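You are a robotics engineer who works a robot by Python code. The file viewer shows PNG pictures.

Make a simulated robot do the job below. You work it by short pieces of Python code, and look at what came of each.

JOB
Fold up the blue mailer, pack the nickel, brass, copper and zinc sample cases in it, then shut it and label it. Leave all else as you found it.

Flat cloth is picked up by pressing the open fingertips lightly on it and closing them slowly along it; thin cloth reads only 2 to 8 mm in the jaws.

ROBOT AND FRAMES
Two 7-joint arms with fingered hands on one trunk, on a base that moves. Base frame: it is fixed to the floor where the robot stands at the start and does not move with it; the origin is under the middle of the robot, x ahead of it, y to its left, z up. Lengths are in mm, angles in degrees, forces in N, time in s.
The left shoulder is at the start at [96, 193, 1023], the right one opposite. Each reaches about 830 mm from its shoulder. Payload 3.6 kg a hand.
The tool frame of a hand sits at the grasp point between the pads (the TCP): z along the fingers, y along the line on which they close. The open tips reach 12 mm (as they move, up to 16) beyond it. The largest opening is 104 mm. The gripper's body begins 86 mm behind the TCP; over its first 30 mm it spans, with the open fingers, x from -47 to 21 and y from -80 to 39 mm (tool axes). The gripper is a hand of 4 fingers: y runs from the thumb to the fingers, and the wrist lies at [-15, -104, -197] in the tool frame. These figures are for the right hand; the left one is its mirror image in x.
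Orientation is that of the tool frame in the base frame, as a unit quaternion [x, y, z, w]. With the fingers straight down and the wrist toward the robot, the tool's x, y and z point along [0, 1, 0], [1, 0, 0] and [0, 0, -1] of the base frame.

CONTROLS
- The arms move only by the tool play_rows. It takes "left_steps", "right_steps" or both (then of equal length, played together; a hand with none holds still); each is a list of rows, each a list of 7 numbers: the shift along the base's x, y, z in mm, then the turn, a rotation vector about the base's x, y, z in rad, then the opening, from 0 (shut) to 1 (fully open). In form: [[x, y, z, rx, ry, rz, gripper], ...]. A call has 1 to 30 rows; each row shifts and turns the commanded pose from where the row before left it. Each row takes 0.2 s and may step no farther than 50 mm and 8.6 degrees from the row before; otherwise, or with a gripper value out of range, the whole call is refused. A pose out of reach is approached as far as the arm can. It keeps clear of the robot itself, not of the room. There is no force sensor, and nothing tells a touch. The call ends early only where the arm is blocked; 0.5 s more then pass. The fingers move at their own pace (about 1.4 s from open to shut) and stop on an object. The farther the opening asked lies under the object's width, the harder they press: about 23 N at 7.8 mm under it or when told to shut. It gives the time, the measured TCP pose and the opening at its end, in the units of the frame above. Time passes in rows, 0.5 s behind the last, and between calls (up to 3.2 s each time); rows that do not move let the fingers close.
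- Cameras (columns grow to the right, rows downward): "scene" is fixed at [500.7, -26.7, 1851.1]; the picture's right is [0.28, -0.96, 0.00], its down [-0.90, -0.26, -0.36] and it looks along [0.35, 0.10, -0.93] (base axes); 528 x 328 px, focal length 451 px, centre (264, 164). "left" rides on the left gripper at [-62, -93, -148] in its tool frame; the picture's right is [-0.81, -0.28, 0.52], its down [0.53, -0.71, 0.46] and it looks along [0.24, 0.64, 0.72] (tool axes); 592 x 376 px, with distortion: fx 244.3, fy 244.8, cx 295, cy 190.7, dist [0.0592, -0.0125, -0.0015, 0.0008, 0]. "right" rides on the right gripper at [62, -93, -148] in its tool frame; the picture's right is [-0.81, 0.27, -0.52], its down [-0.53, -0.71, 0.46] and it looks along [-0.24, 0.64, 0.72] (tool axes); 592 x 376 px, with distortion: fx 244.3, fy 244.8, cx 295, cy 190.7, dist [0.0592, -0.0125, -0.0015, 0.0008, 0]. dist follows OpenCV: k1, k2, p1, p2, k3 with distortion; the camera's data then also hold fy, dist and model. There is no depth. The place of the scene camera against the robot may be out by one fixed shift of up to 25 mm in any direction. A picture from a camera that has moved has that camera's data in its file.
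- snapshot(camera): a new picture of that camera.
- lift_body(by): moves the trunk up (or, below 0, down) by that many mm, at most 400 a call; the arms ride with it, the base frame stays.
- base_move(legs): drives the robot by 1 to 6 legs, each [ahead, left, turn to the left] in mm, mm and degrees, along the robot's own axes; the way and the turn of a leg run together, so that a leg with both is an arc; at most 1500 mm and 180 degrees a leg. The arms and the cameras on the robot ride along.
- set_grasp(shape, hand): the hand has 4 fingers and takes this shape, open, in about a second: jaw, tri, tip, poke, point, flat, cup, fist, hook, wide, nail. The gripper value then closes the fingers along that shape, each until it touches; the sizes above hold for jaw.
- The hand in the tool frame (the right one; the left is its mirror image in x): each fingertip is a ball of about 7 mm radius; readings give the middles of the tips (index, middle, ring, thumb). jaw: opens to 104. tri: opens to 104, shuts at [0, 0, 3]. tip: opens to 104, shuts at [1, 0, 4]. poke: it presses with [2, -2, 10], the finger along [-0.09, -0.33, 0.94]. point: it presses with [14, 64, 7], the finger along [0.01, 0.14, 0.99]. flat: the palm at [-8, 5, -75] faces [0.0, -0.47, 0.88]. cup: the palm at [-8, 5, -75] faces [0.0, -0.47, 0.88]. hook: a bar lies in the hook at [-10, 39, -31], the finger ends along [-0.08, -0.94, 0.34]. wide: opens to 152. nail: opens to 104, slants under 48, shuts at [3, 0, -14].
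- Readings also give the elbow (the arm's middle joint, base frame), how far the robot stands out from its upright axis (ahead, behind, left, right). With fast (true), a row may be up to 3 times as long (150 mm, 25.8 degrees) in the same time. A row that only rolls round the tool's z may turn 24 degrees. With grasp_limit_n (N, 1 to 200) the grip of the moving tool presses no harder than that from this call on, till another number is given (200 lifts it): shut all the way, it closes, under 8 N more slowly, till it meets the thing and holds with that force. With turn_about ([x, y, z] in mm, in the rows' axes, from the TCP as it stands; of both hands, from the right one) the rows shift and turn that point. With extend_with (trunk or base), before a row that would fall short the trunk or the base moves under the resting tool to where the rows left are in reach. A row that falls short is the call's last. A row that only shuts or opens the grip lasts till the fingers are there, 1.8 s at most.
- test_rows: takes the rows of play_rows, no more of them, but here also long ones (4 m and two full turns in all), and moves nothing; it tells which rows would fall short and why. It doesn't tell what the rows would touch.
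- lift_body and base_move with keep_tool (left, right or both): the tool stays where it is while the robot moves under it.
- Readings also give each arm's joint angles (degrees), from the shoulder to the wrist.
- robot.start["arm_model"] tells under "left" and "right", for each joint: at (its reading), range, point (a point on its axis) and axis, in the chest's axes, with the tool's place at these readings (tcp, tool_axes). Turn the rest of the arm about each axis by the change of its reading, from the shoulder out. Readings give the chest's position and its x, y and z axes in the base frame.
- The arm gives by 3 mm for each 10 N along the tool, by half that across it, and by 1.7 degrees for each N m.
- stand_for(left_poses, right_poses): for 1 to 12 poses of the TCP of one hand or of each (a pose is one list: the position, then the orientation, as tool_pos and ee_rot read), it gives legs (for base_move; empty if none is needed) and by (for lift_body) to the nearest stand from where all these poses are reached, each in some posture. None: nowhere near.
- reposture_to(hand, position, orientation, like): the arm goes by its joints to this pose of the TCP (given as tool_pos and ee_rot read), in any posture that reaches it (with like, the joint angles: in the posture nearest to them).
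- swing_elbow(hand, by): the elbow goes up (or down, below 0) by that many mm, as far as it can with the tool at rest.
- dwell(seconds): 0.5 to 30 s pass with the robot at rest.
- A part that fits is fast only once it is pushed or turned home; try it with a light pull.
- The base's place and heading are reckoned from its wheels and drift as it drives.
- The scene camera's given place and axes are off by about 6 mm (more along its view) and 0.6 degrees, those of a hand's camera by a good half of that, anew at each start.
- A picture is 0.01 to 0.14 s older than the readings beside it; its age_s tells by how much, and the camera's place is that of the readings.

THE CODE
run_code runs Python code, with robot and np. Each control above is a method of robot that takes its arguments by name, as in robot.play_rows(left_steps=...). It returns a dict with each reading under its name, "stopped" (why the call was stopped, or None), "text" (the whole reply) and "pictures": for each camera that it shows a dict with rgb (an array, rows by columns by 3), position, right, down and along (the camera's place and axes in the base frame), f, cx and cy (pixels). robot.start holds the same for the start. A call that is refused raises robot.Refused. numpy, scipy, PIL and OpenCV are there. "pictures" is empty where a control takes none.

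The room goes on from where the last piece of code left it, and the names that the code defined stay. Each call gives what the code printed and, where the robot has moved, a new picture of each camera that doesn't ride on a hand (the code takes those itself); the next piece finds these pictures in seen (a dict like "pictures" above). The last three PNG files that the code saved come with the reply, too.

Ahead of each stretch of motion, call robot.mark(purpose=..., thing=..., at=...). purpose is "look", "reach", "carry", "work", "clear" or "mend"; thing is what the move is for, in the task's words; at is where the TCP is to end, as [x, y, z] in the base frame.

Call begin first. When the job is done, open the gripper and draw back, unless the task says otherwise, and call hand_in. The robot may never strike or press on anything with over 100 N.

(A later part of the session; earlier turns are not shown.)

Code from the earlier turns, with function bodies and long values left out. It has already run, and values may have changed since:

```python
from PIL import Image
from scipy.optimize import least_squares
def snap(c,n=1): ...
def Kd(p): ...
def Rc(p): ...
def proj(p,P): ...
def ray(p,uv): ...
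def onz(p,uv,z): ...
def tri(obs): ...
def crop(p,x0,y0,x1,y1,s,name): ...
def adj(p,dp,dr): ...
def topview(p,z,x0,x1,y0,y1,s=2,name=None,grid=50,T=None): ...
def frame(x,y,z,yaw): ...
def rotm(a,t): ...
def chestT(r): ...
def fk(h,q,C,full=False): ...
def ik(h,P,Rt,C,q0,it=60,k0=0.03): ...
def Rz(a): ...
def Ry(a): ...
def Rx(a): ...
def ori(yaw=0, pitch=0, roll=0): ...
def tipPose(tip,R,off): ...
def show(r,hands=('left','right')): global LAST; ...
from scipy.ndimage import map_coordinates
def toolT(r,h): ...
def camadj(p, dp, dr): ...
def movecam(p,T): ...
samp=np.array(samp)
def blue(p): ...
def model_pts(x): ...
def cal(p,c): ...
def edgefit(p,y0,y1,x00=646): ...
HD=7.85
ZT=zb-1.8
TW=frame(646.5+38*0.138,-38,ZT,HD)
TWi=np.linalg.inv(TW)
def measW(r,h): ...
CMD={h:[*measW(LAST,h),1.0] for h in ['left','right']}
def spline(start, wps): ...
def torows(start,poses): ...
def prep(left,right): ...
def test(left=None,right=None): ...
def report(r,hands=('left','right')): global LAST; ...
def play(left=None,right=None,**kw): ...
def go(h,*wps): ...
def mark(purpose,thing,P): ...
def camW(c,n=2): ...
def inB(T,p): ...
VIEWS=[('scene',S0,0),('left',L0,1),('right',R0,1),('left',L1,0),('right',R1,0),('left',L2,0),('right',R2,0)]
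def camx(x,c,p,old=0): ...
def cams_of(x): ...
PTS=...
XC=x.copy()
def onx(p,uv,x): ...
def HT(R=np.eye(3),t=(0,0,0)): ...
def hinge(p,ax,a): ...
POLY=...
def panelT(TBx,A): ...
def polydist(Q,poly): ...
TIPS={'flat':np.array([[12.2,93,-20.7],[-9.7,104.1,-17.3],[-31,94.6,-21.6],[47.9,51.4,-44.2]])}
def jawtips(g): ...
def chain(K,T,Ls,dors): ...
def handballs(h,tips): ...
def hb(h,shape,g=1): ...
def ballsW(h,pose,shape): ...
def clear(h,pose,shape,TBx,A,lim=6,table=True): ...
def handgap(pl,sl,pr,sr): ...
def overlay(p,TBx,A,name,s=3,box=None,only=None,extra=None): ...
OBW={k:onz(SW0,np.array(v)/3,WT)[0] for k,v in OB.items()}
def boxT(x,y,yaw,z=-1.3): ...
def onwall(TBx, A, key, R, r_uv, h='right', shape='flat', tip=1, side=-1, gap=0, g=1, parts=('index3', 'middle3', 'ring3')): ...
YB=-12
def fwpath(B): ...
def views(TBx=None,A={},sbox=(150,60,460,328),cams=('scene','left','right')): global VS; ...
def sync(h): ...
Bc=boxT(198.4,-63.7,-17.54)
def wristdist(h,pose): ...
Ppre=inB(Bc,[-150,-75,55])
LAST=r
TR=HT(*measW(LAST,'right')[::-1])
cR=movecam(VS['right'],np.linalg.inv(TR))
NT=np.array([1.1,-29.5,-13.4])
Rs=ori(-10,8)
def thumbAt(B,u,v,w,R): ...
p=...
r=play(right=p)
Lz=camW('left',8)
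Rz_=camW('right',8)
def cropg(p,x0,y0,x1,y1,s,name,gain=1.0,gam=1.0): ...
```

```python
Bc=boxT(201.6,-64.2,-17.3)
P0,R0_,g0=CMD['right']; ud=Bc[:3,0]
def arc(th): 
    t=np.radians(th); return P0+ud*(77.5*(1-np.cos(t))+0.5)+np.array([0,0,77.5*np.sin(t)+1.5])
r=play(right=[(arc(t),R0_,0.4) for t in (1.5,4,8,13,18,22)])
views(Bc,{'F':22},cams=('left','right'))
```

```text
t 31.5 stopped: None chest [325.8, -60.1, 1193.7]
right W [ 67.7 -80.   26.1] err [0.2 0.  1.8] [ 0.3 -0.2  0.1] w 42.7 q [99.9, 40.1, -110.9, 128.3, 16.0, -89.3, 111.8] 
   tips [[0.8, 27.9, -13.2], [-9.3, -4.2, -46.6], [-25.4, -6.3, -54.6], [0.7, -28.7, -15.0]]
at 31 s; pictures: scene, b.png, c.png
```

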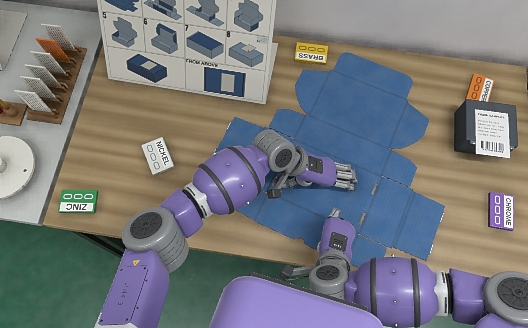

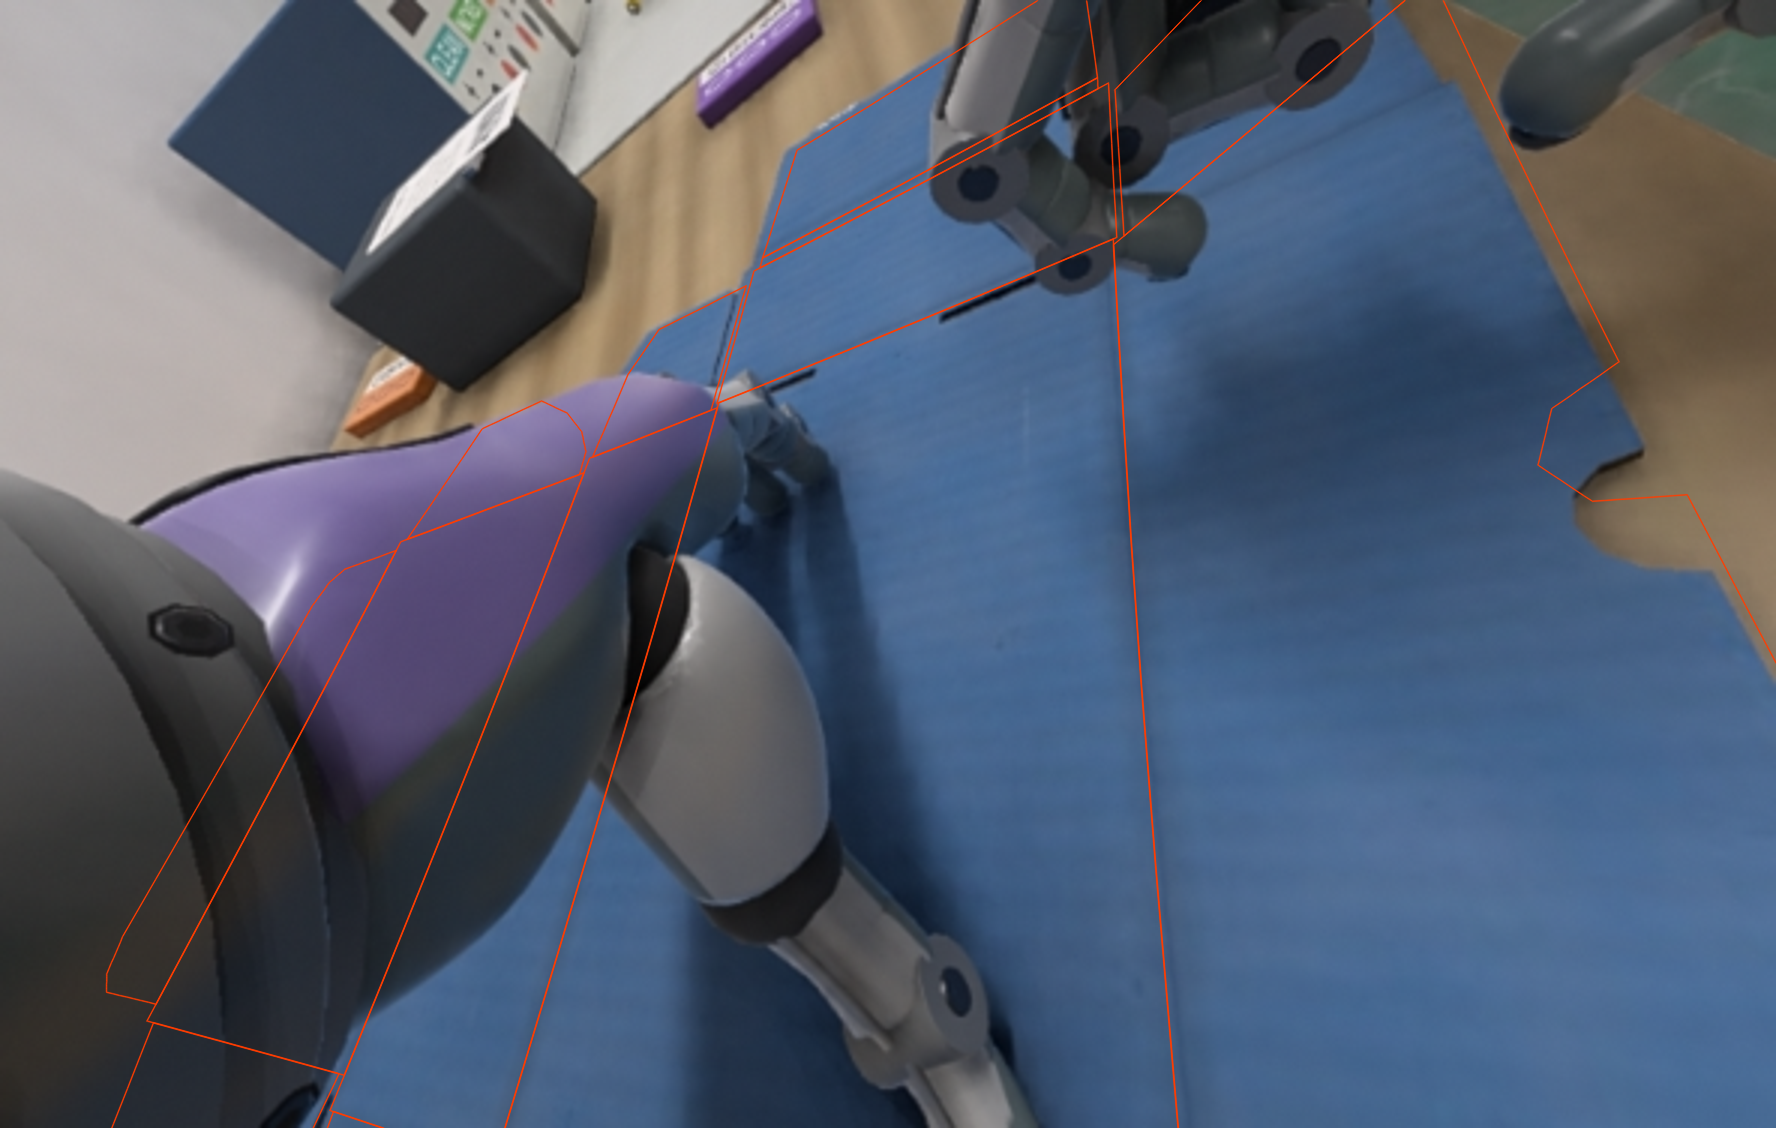

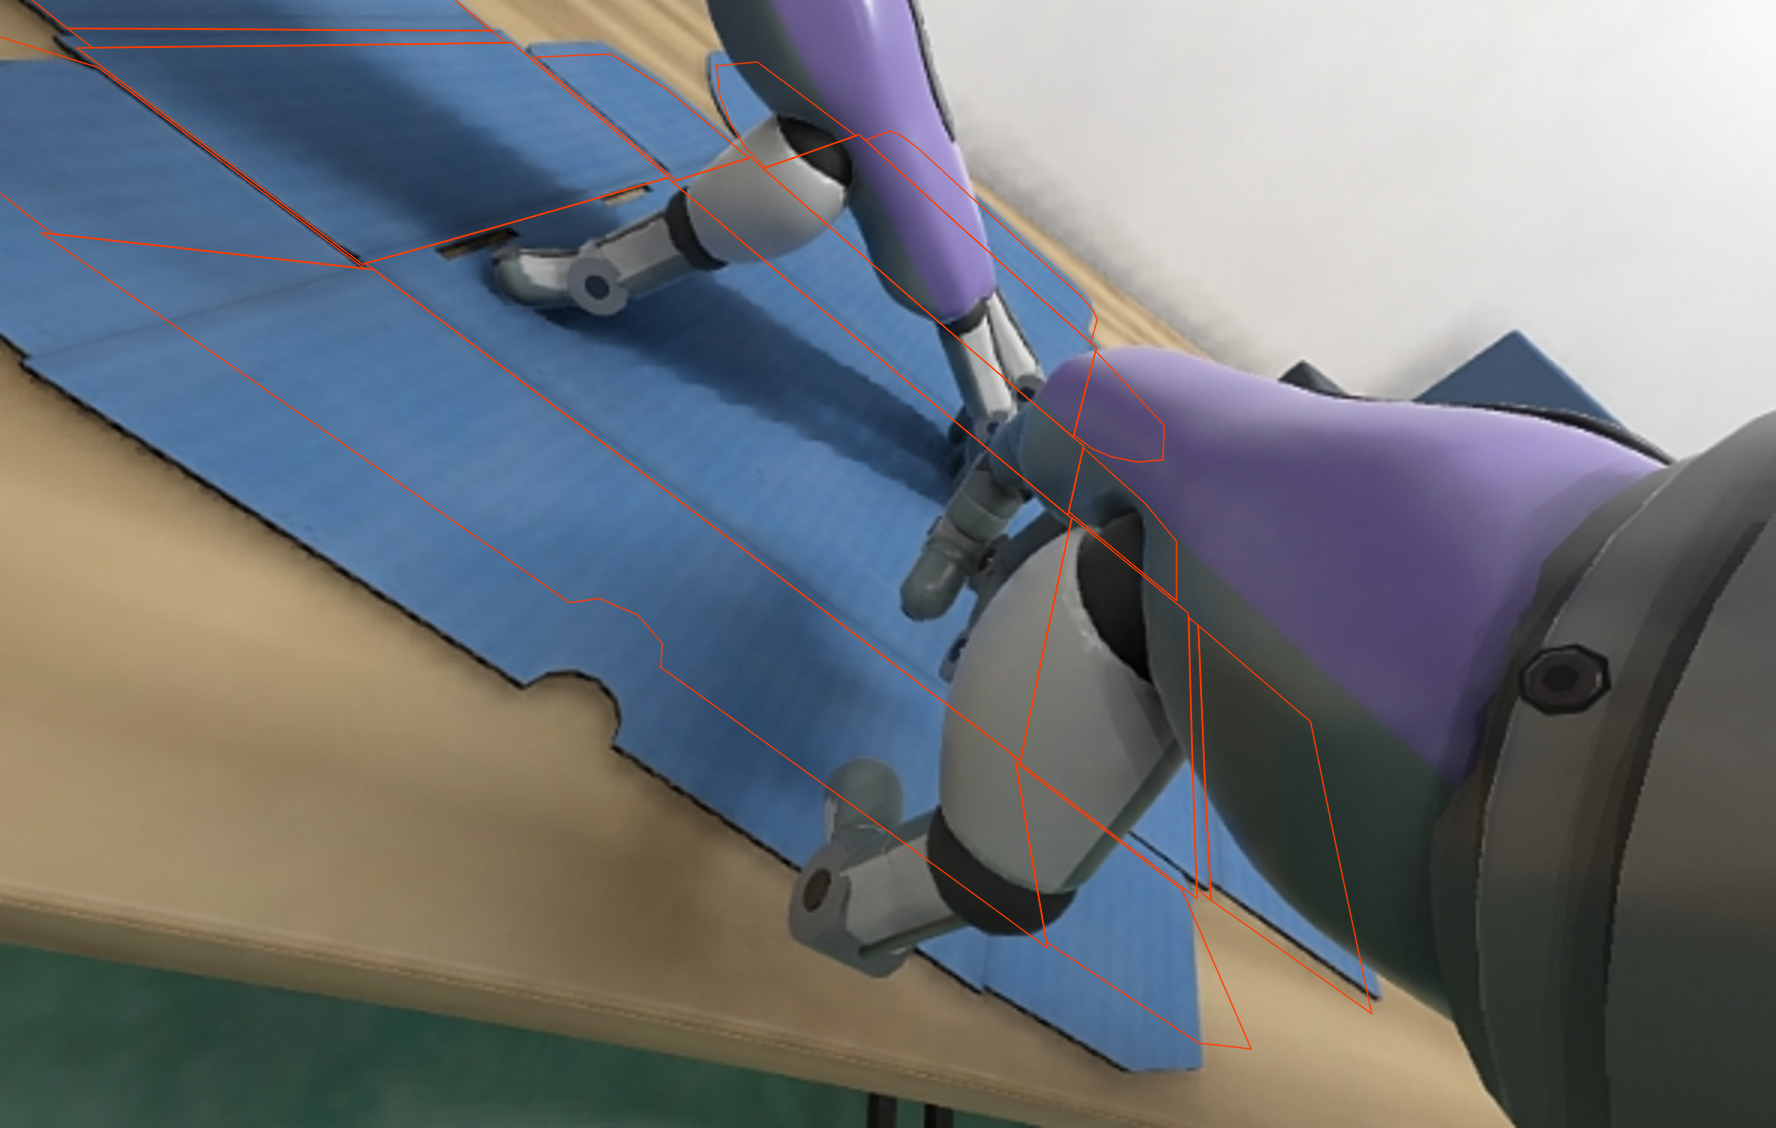

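```python
def fitflat(cams,x0,rngs=(9,6,4),sel=None):
    x=np.array(x0,float); off=XC[25:41][samp[:,0].astype(int)]; Pb=np.c_[samp[:,1:3]+samp[:,3:5]*off[:,None],np.zeros(len(samp))]; Nb=np.c_[samp[:,3:5],np.zeros(len(samp))]
    if sel is not None: m_=sel(Pb); Pb=Pb[m_]; Nb=Nb[m_]
    for rng in rngs:
        T=frame(x[0],x[1],1.0,x[2]); P=Pb@T[:3,:3].T+T[:3,3]; N=Nb@T[:3,:3].T; obs=[]
        for c in cams:
            ts=np.linspace(-rng,rng,41); uv=proj(c,(P[:,None]+N[:,None]*ts[None,:,None]).reshape(-1,3)).reshape(len(P),41,2); Bm=blue(c); H,Wd=Bm.shape
            ok=np.all(np.isfinite(uv),axis=(1,2)); uv=np.nan_to_num(uv); ok&=np.all((uv[...,0]>2)&(uv[...,0]<Wd-2)&(uv[...,1]>2)&(uv[...,1]<H-2),axis=1)
            b=map_coordinates(Bm,[uv[...,1]-.5,uv[...,0]-.5],order=1); ok&=(b[:,0]>35)&(b[:,-1]<-22)
            for j in np.where(ok)[0]:
                th=(b[j,0]+b[j,-1])/2; k=np.argmax(b[j]<th); f=(b[j,k-1]-th)/(b[j,k-1]-b[j,k]); obs.append((j,*(P[j]+N[j]*(ts[k-1]*(1-f)+ts[k]*f))[:2]))
        o=np.array(obs); idx=o[:,0].astype(int)
        def res(x):
            T=frame(x[0],x[1],0,x[2]); return (((Pb[idx]@T[:3,:3].T+T[:3,3])[:,:2]-o[:,1:3])*N[idx,:2]).sum(1)
        s=least_squares(res,x,loss='soft_l1'); x=s.x
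    print('fit',np.round(x,2).tolist(),len(idx),round(float(np.std(s.fun)),2)); return x
xb=fitflat([camW('scene',3)],[203,-64,-17]); Bc=boxT(*xb)
TIPS['nail']=lambda g: np.array([[1.9,58.6,3.4],[-9.3,-3.3,-44.6],[-25,-7,-52],[8.7,-51.5,4.5]]) if g>0.6 else np.array([[0.8,7+52*g,-13.2],[-9.3,-4.2,-46.6],[-25,-6.5,-55],[1.1,-8-53*g,-13.4]])
IDX=np.array([1.9,58.6,3.4]); WM=np.array([11.2,82,-11.5])
def hooks(T,du=0,dv=0,w=2.3):
    yaw=np.degrees(np.arctan2(T[1,0],T[0,0])); Rl=ori(yaw,-5); Rr=ori(yaw+22,-7)
    a=inB(T,[73.3+6+du,237,0]); a[2]=w; b=inB(T,[78.5+5.7+du,-194-dv,0]); b[2]=w
    return (a-Rl@WM,Rl,1.0),(b-Rr@IDX,Rr,1.0)
hl,hr=hooks(Bc,11,9); ul,ur=hooks(Bc,11,9,30)
pl=go('left',(CMD['left'][0]+[4,6,30],ori(-76,0),1,3),(ul[0]+[-14,-25,14],ori(-30,-4),1,8),(*ul,3),(*hl,4))
pr=go('right',(CMD['right'][0]+[25,-60,18],ori(-6,3),0.7,5),(*ur,9),(*hr,4))
for k in range(0,18,2): print(clear('left',pl[k],'wide',Bc,{},lim=10),clear('right',pr[k],'nail',Bc,{},lim=10),handgap(pl[k],'wide',pr[k],'nail'),round(ballsW('left',pl[k],'wide')[0][:,0].max()))
n=20; dl=[];dr=[]; mins={}
for k in range(1,n+1):
    t=k/n; t1=min(1,t/0.92); sx=3*t1*t1-2*t1**3; t2=np.clip((t-0.25)/0.75,0,1); s2=3*t2*t2-2*t2**3; s3=3*t*t-2*t**3
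    T=boxT(xb[0]+(45-xb[0])*sx,YB+(xb[1]-YB)*(1-s3),xb[2]*(1-s2)); a,b=hooks(T); dl.append(a); dr.append(b)
    for nm in ['boardFR','brass1','brass2','nickel']:
        q=(OBW[nm]-T[:3,3])@T[:3,:3]; d=min(polydist(q[None,:2],P)[0] for P in POLY.values()); mins[nm]=min(mins.get(nm,999),round(d))
print(mins,[np.round(d[0][:2]).tolist() for d in dr[::3]])
print(robot.test_rows(left_steps=torows(CMD['left'],pl+dl[1::2]),right_steps=torows(CMD['right'],pr+dr[1::2]))['text'])
```

```text
fit [201.68, -63.6, -16.23] 173 0.12
{'base': (1.7, 'th3', 'in'), 'table': (4.7, 'th3')} {} (49.0, 'index1', 'index1') 231
{} {} (51.9, 'index1', 'index1') 241
{} {} (81.4, 'index3', 'index3') 261
{} {} (156.9, 'index3', 'index2') 291
{} {} (237.3, 'cam', 'cam') 321
{} {} (291.7, 'cam', 'cam') 342
{} {} (320.4, 'cam', 'cam') 355
{} {} (324.9, 'cam', 'cam') 358
{'table': (2.9, 'middle3')} {'eBR': (9.8, 'index3', 'in'), 'table': (4.1, 'index3')} (324.9, 'cam', 'cam') 358
{'boardFR': 16, 'brass1': 37, 'brass2': 21, 'nickel': 66} [[170.0, -281.0], [152.0, -276.0], [123.0, -267.0], [99.0, -257.0], [81.0, -246.0], [73.0, -236.0], [76.0, -230.0]]
every row is in reach
left fingertips at the last pose, as now bent (base frame): [[747.0, 183.0, 808.0], [746.0, 200.0, 808.0], [744.0, 217.0, 811.0], [583.0, 167.0, 825.0]]
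right fingertips at the last pose, as now bent (base frame): [[784.0, -239.0, 827.0], [765.0, -262.0, 864.0], [771.0, -277.0, 872.0], [735.0, -267.0, 835.0]]
at 31 s; pictures: scene
```

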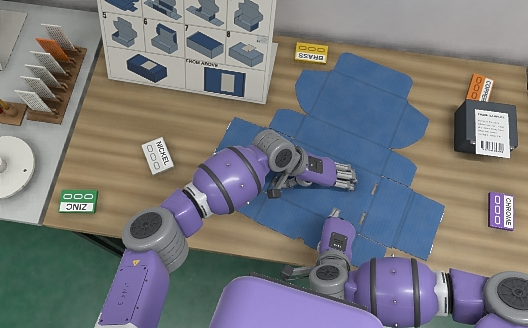

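```python
mark('mend','blue mailer',hl[0])
ul,ur=hooks(Bc,11,9,18)
pl=go('left',(CMD['left'][0]+[4,6,30],ori(-76,0),1,3),(ul[0]+[-14,-25,22],ori(-30,-4),1,8),(*ul,4))
pr=go('right',(CMD['right'][0]+[25,-60,18],ori(-6,3),0.7,5),(*ur,10))
r=play(left=pl,right=pr)
views(Bc,{},cams=('scene','right'))
```

```text
t 35.0 stopped: None chest [326.9, -60.2, 1196.1]
left W [273.1 148.9  14.2] err [ 0.9 -2.2  0.5] [-0.3  0.2 -0.1] w 151.5 q [89.5, 28.1, -73.1, 67.9, 53.6, -54.5, 25.7] 
   tips [[-6.1, 82.2, -14.8], [11.4, 82.8, -13.4], [28.2, 83.0, -17.2], [-0.1, -83.7, -15.3]]
right W [ 179.1 -293.7   27. ] err [ 0.  -0.9 -1.5] [ 0.3 -0.2  0.2] w 94.3 q [115.9, 61.0, -116.6, 92.3, 67.1, -37.0, 40.4] 
   tips [[0.1, 55.9, 2.9], [-9.3, -4.2, -46.6], [-25.4, -6.3, -54.6], [-0.2, -59.6, 0.6]]
at 38 s; pictures: scene, a.png, c.png
```

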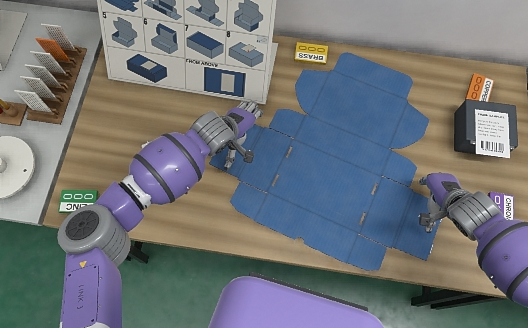

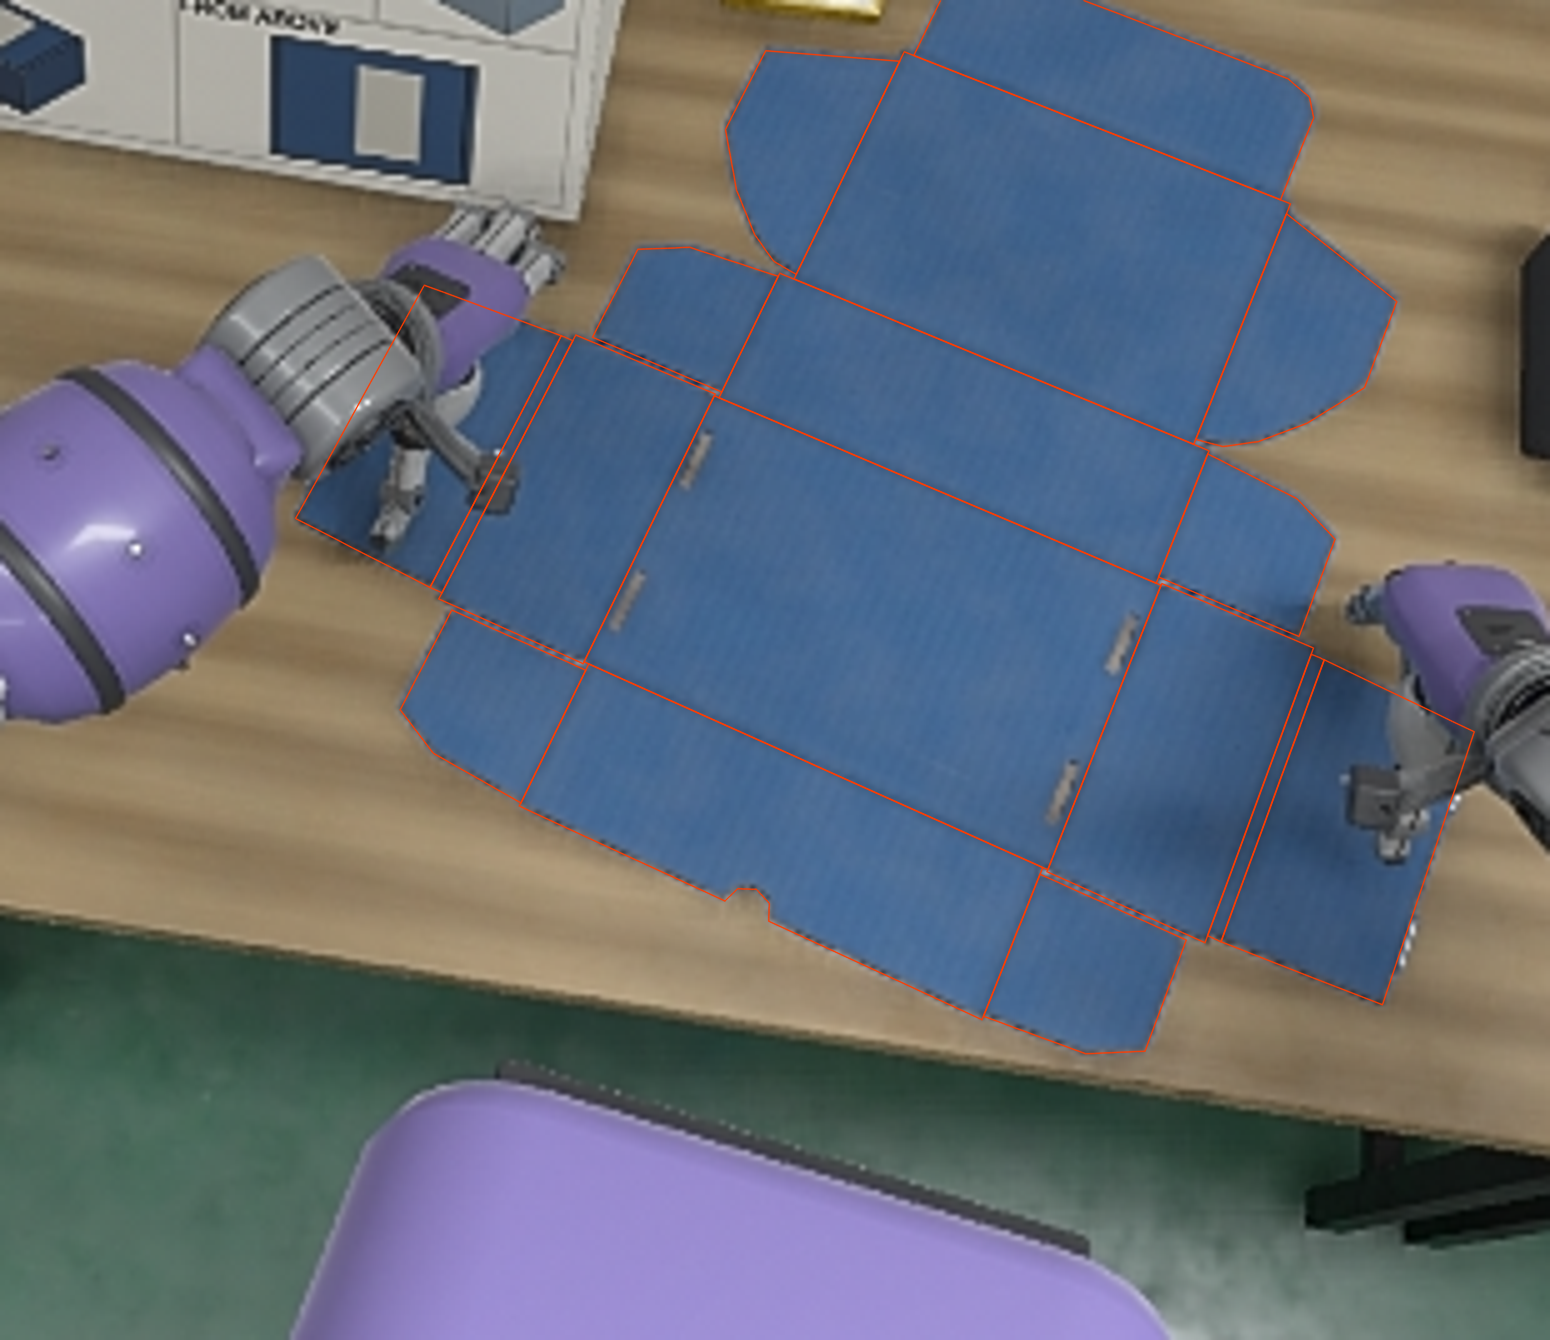

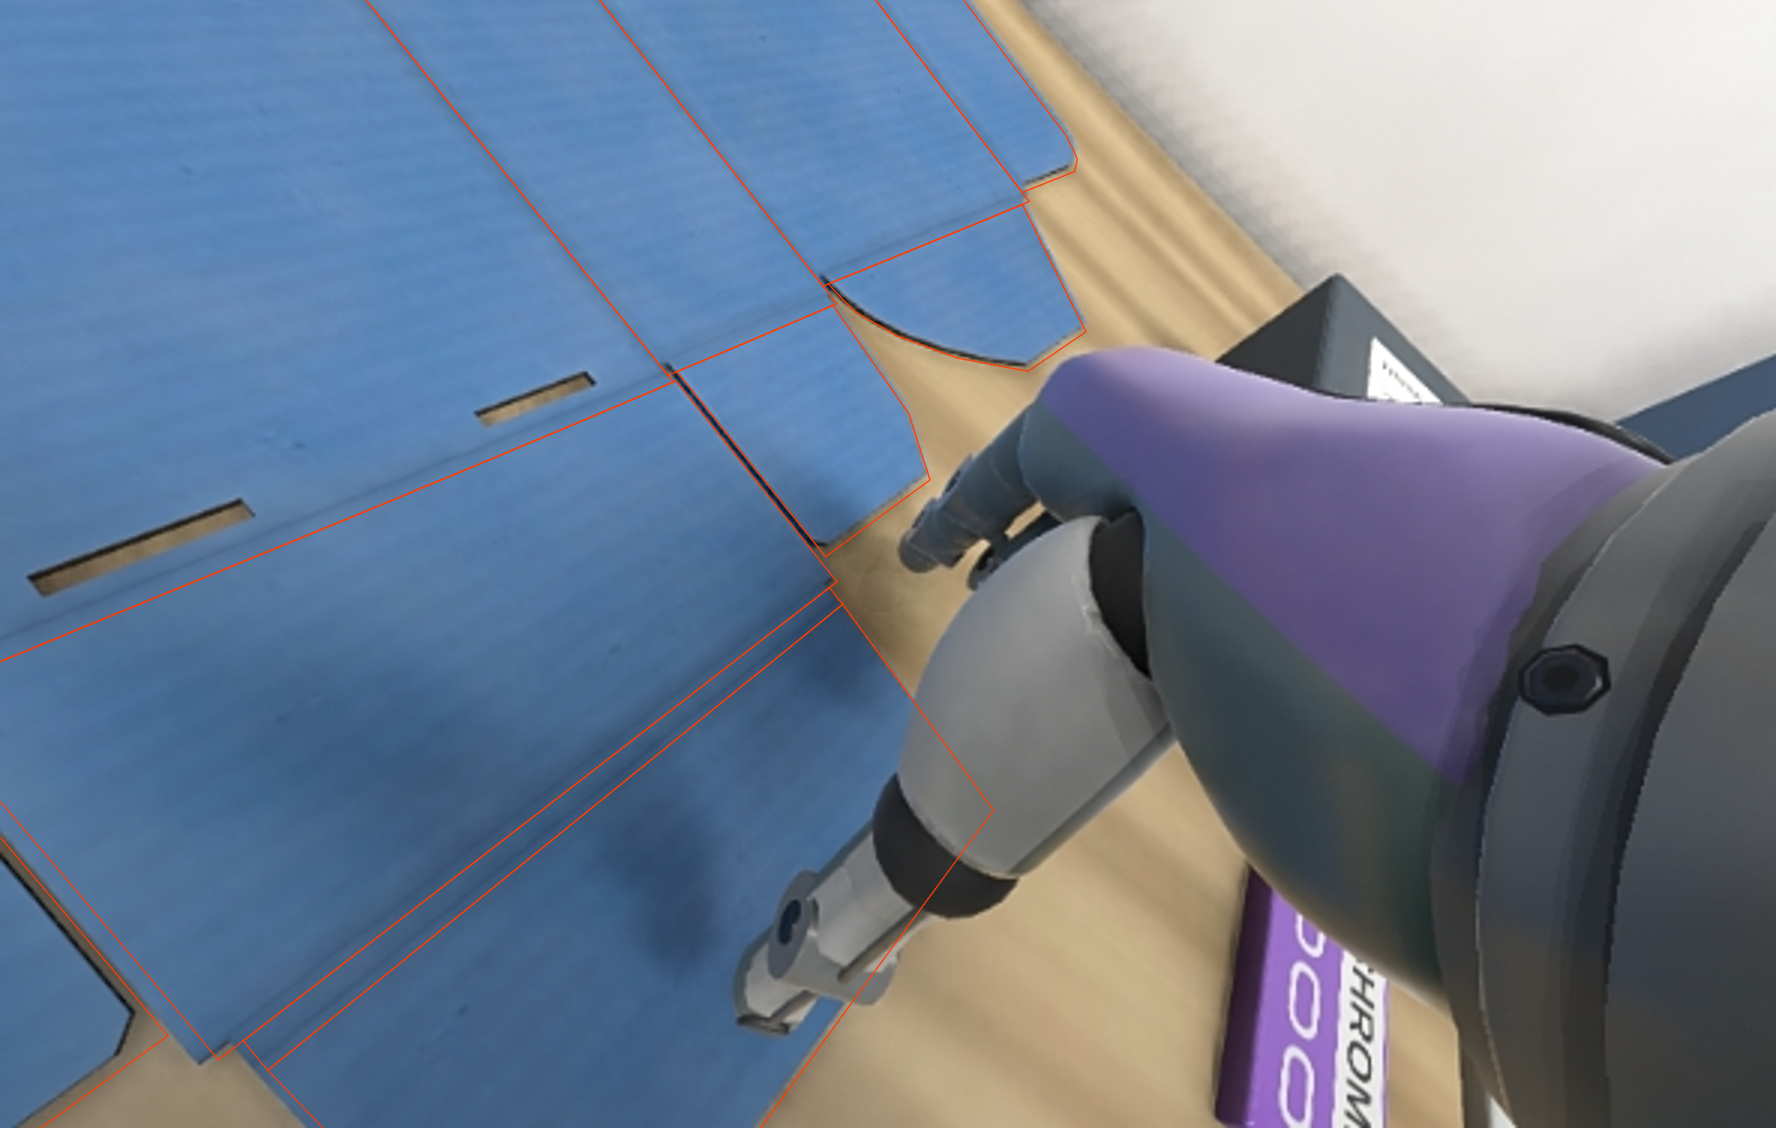

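```python
EP=[(c,p,old,0) for c,p,old in VIEWS]+[(c,snap(c,3),0,1) for c in ('scene','left','right')]
TR=toolT(LAST,'right')
def calibrate(EP,x0,poses):
    nv=len(EP); x=np.r_[x0,np.ravel(poses),np.zeros(6*nv)]; ne=len(poses); BL=[blue(e[1]) for e in EP]
    def pts(x,e):
        y=x[:41].copy()
        if e: y[[0,1,3]]=x[41+3*(e-1):44+3*(e-1)]
        return model_pts(y)
    def cm(x,i):
        c,p,old,e=EP[i]; q=camx(x,c,p,old); k=41+3*ne+6*i
        return q if c=='scene' else adj(q,x[k:k+3],x[k+3:k+6])
    for rng in [7,4]:
        obs=[]
        for i in range(nv):
            P,N=pts(x,EP[i][3]); c=cm(x,i); ts=np.linspace(-rng,rng,41)
            uv=proj(c,(P[:,None]+N[:,None]*ts[None,:,None]).reshape(-1,3)).reshape(len(P),41,2); H,Wd=BL[i].shape
            ok=np.all(np.isfinite(uv),axis=(1,2)); uv=np.nan_to_num(uv); ok&=np.all((uv[...,0]>2)&(uv[...,0]<Wd-2)&(uv[...,1]>2)&(uv[...,1]<H-2),axis=1)
            if EP[i][0]!='scene': ok&=((P-c['position'])*N).sum(1)>-0.25*np.linalg.norm(P-c['position'],axis=1)
            b=map_coordinates(BL[i],[uv[...,1]-.5,uv[...,0]-.5],order=1); ok&=(b[:,0]>35)&(b[:,-1]<-22); idx=np.where(ok)[0]; m=[];nn=[]
            for j in idx:
                th=(b[j,0]+b[j,-1])/2; k=np.argmax(b[j]<th); f=(b[j,k-1]-th)/(b[j,k-1]-b[j,k]); m.append(uv[j,k-1]*(1-f)+uv[j,k]*f)
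                tt=proj(c,[P[j]+np.cross([0,0,1],N[j])])[0]-uv[j,20]; tt/=np.linalg.norm(tt); nn.append([-tt[1],tt[0]])
            obs.append((idx,np.array(m).reshape(-1,2),np.array(nn).reshape(-1,2)))
        def res(x):
            Ps=[pts(x,e)[0] for e in range(ne+1)]
            r=[((proj(cm(x,i),Ps[EP[i][3]][o[0]])-o[1])*o[2]).sum(1)/0.5 for i,o in enumerate(obs) if len(o[0])]
            for c,p,X,uv,sg in PTS: r.append((proj(camx(x,c,p),X)[0]-uv)/(sg*1.5))
            pv=x[41+3*ne:].reshape(-1,6)
            r+=[x[4:7]/14,x[7:10]/0.4,x[10:13]/2.2,x[13:16]/0.25,x[16:19]/2.2,x[19:22]/0.25,x[22:24]/5,x[24:25]/0.4,x[25:41]/5,[(x[2]-802.4)/0.7],(pv/[.5,.5,.5,.12,.12,.12]).ravel()]
            return np.concatenate(r)
        s=least_squares(res,x,loss='soft_l1',max_nfev=15); x=s.x; print([len(o[0]) for o in obs],s.cost)
    print(np.round(x[:4],2).tolist(),np.round(x[41:41+3*ne],2).tolist()); print(np.round(x[4:22].reshape(3,6),2).tolist(),np.round(x[22:25],2).tolist()); print(x[25:41])
    return x
Tb=TW@Bc
xx=calibrate(EP,XC,[[Tb[0,3],Tb[1,3],xb[2]+HD]]); XC=xx[:41].copy()
Tn=TWi@frame(xx[41],xx[42],xx[2],xx[43]); print(Tn[:3,3],xx[43]-HD)
cs=[camx(XC,*v) for v in VIEWS]; zb=ZT-1.5
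print(edgefit(cs[0],-550,150),edgefit(cs[1],-180,200),edgefit(cs[2],-180,130))
```

```text
[220, 85, 104, 113, 129, 62, 120, 192, 39, 51] 30.74422609732169
[219, 59, 68, 113, 136, 64, 126, 193, 41, 57] 23.51123270906923
[856.44, -73.16, 802.71, -9.71] [858.59, -72.65, -8.4]
[[-11.91, -6.92, -15.86, 0.05, 0.29, 0.55], [-1.23, -1.03, 0.67, -0.06, -0.07, 0.04], [3.78, 3.73, 5.04, 0.38, 0.0, 0.03]] [-4.71, 1.31, 0.07]
[-1.2 -1.2 -1.7 -1.1 -0.7 -1.4 -1.3 -1.3 -0.5 -1.1 -1.2 -0.7 -1.6 -1.4 -1.2 -1.1]
[200.2 -62.6  -0.1] -16.250445596969413
[7.81, 649.05, 1.67] [8.1, 648.76, 0.24] [8.21, 646.86, 0.6]
at 43 s; pictures: none, as the robot has not moved
```

```python
XE=2.0; WT=-3.1; xb=np.array([200.2,-62.6,-16.25]); Bc=boxT(*xb); sync('left'); sync('right')
IDX=np.array([0.5,56.5,3.0]); WM=np.array([11.2,82,-12])
n=20; dl=[];dr=[]; mins={}
for k in range(1,n+1):
    t=k/n; sx=3*t*t-2*t**3; t2=np.clip((t-0.12)/0.88,0,1); s2=3*t2*t2-2*t2**3
    T=boxT(xb[0]+(44-xb[0])*sx,YB+(xb[1]-YB)*(1-sx),xb[2]*(1-s2)); a,b=hooks(T,0,0,2.6); dl.append(a); dr.append(b)
    for nm in ['boardFR','brass1','brass2','nickel']:
        q=(OBW[nm]-T[:3,3])@T[:3,:3]; d=min(polydist(q[None,:2],P)[0] for P in POLY.values()); mins[nm]=min(mins.get(nm,999),round(d))
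print(mins,[np.round(d[0][:2]).tolist() for d in dr[1::3]])
hl,hr=hooks(Bc,9,7,2.6); ml,mr=hooks(Bc,4,2,2.6)
mark('carry','blue mailer',dl[-1][0])
r=play(left=go('left',(*hl,3))+[ml]+dl[:8],right=go('right',(*hr,3))+[mr]+dr[:8])
xb1=fitflat([camW('scene',1)],[145,-45,-12],rngs=(20,9,5))
t=8/20; sx=3*t*t-2*t**3; t2=(t-0.12)/0.88; print('planned',xb[0]+(44-xb[0])*sx,YB+(xb[1]-YB)*(1-sx),xb[2]*(1-(3*t2*t2-2*t2**3)))
```

```text
{'boardFR': 6, 'brass1': 38, 'brass2': 8, 'nickel': 62} [[167.0, -277.0], [151.0, -271.0], [131.0, -262.0], [111.0, -251.0], [94.0, -240.0], [81.0, -231.0], [77.0, -227.0]]
t 46.6 stopped: None chest [326.6, -60.2, 1196.1]
left W [187.9 176.   -0.5] err [-2.3 -0.5  1.7] [ 0.1 -0.4  0.1] w 152.0 q [82.1, 42.5, -74.1, 94.0, 42.4, -58.7, 44.1] 
   tips [[-6.6, 83.3, -13.9], [11.4, 82.8, -13.4], [28.2, 83.0, -17.2], [-0.1, -83.7, -15.3]]
right W [ 130.2 -261.9   15.3] err [-0.9  0.2  2.9] [-0.   0.1 -0.2] w 98.0 q [114.1, 64.8, -117.2, 104.6, 55.2, -39.1, 50.0] 
   tips [[-0.7, 59.0, 1.0], [-9.3, -4.2, -46.6], [-25.4, -6.3, -54.6], [-0.2, -59.6, 0.6]]
fit [155.16, -52.1, -11.52] 149 0.18
planned 145.21759999999998 -44.788799999999995 -12.36147633358377
at 47 s; pictures: scene
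```

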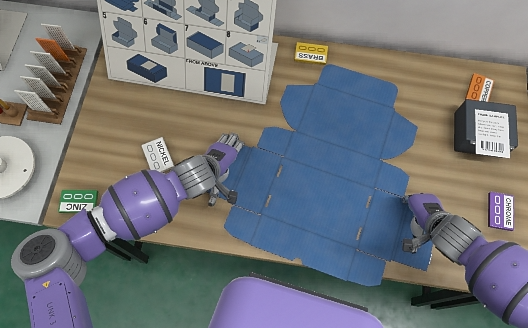

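```python
Bc=boxT(*xb1); views(Bc,{})
def tipsB(h,B,r=None):
    r=r or LAST; P,R=measW(r,h); t=np.array(r[h+'_fingertips'])@R.T+P; return (t-B[:3,3])@B[:3,:3]
print(tipsB('left',Bc),tipsB('right',Bc))
```

```text
[[ 70.5 222.3   7.9]
 [ 70.2 240.4   7.5]
 [ 70.9 257.1  11.4]
 [-95.7 230.9  22.8]] [[  72.3 -190.4    8.3]
 [  22.3 -218.7   63.4]
 [  27.  -234.1   71.6]
 [ -37.8 -232.    23.4]]
at 51 s; pictures: a.png, b.png, c.png
```

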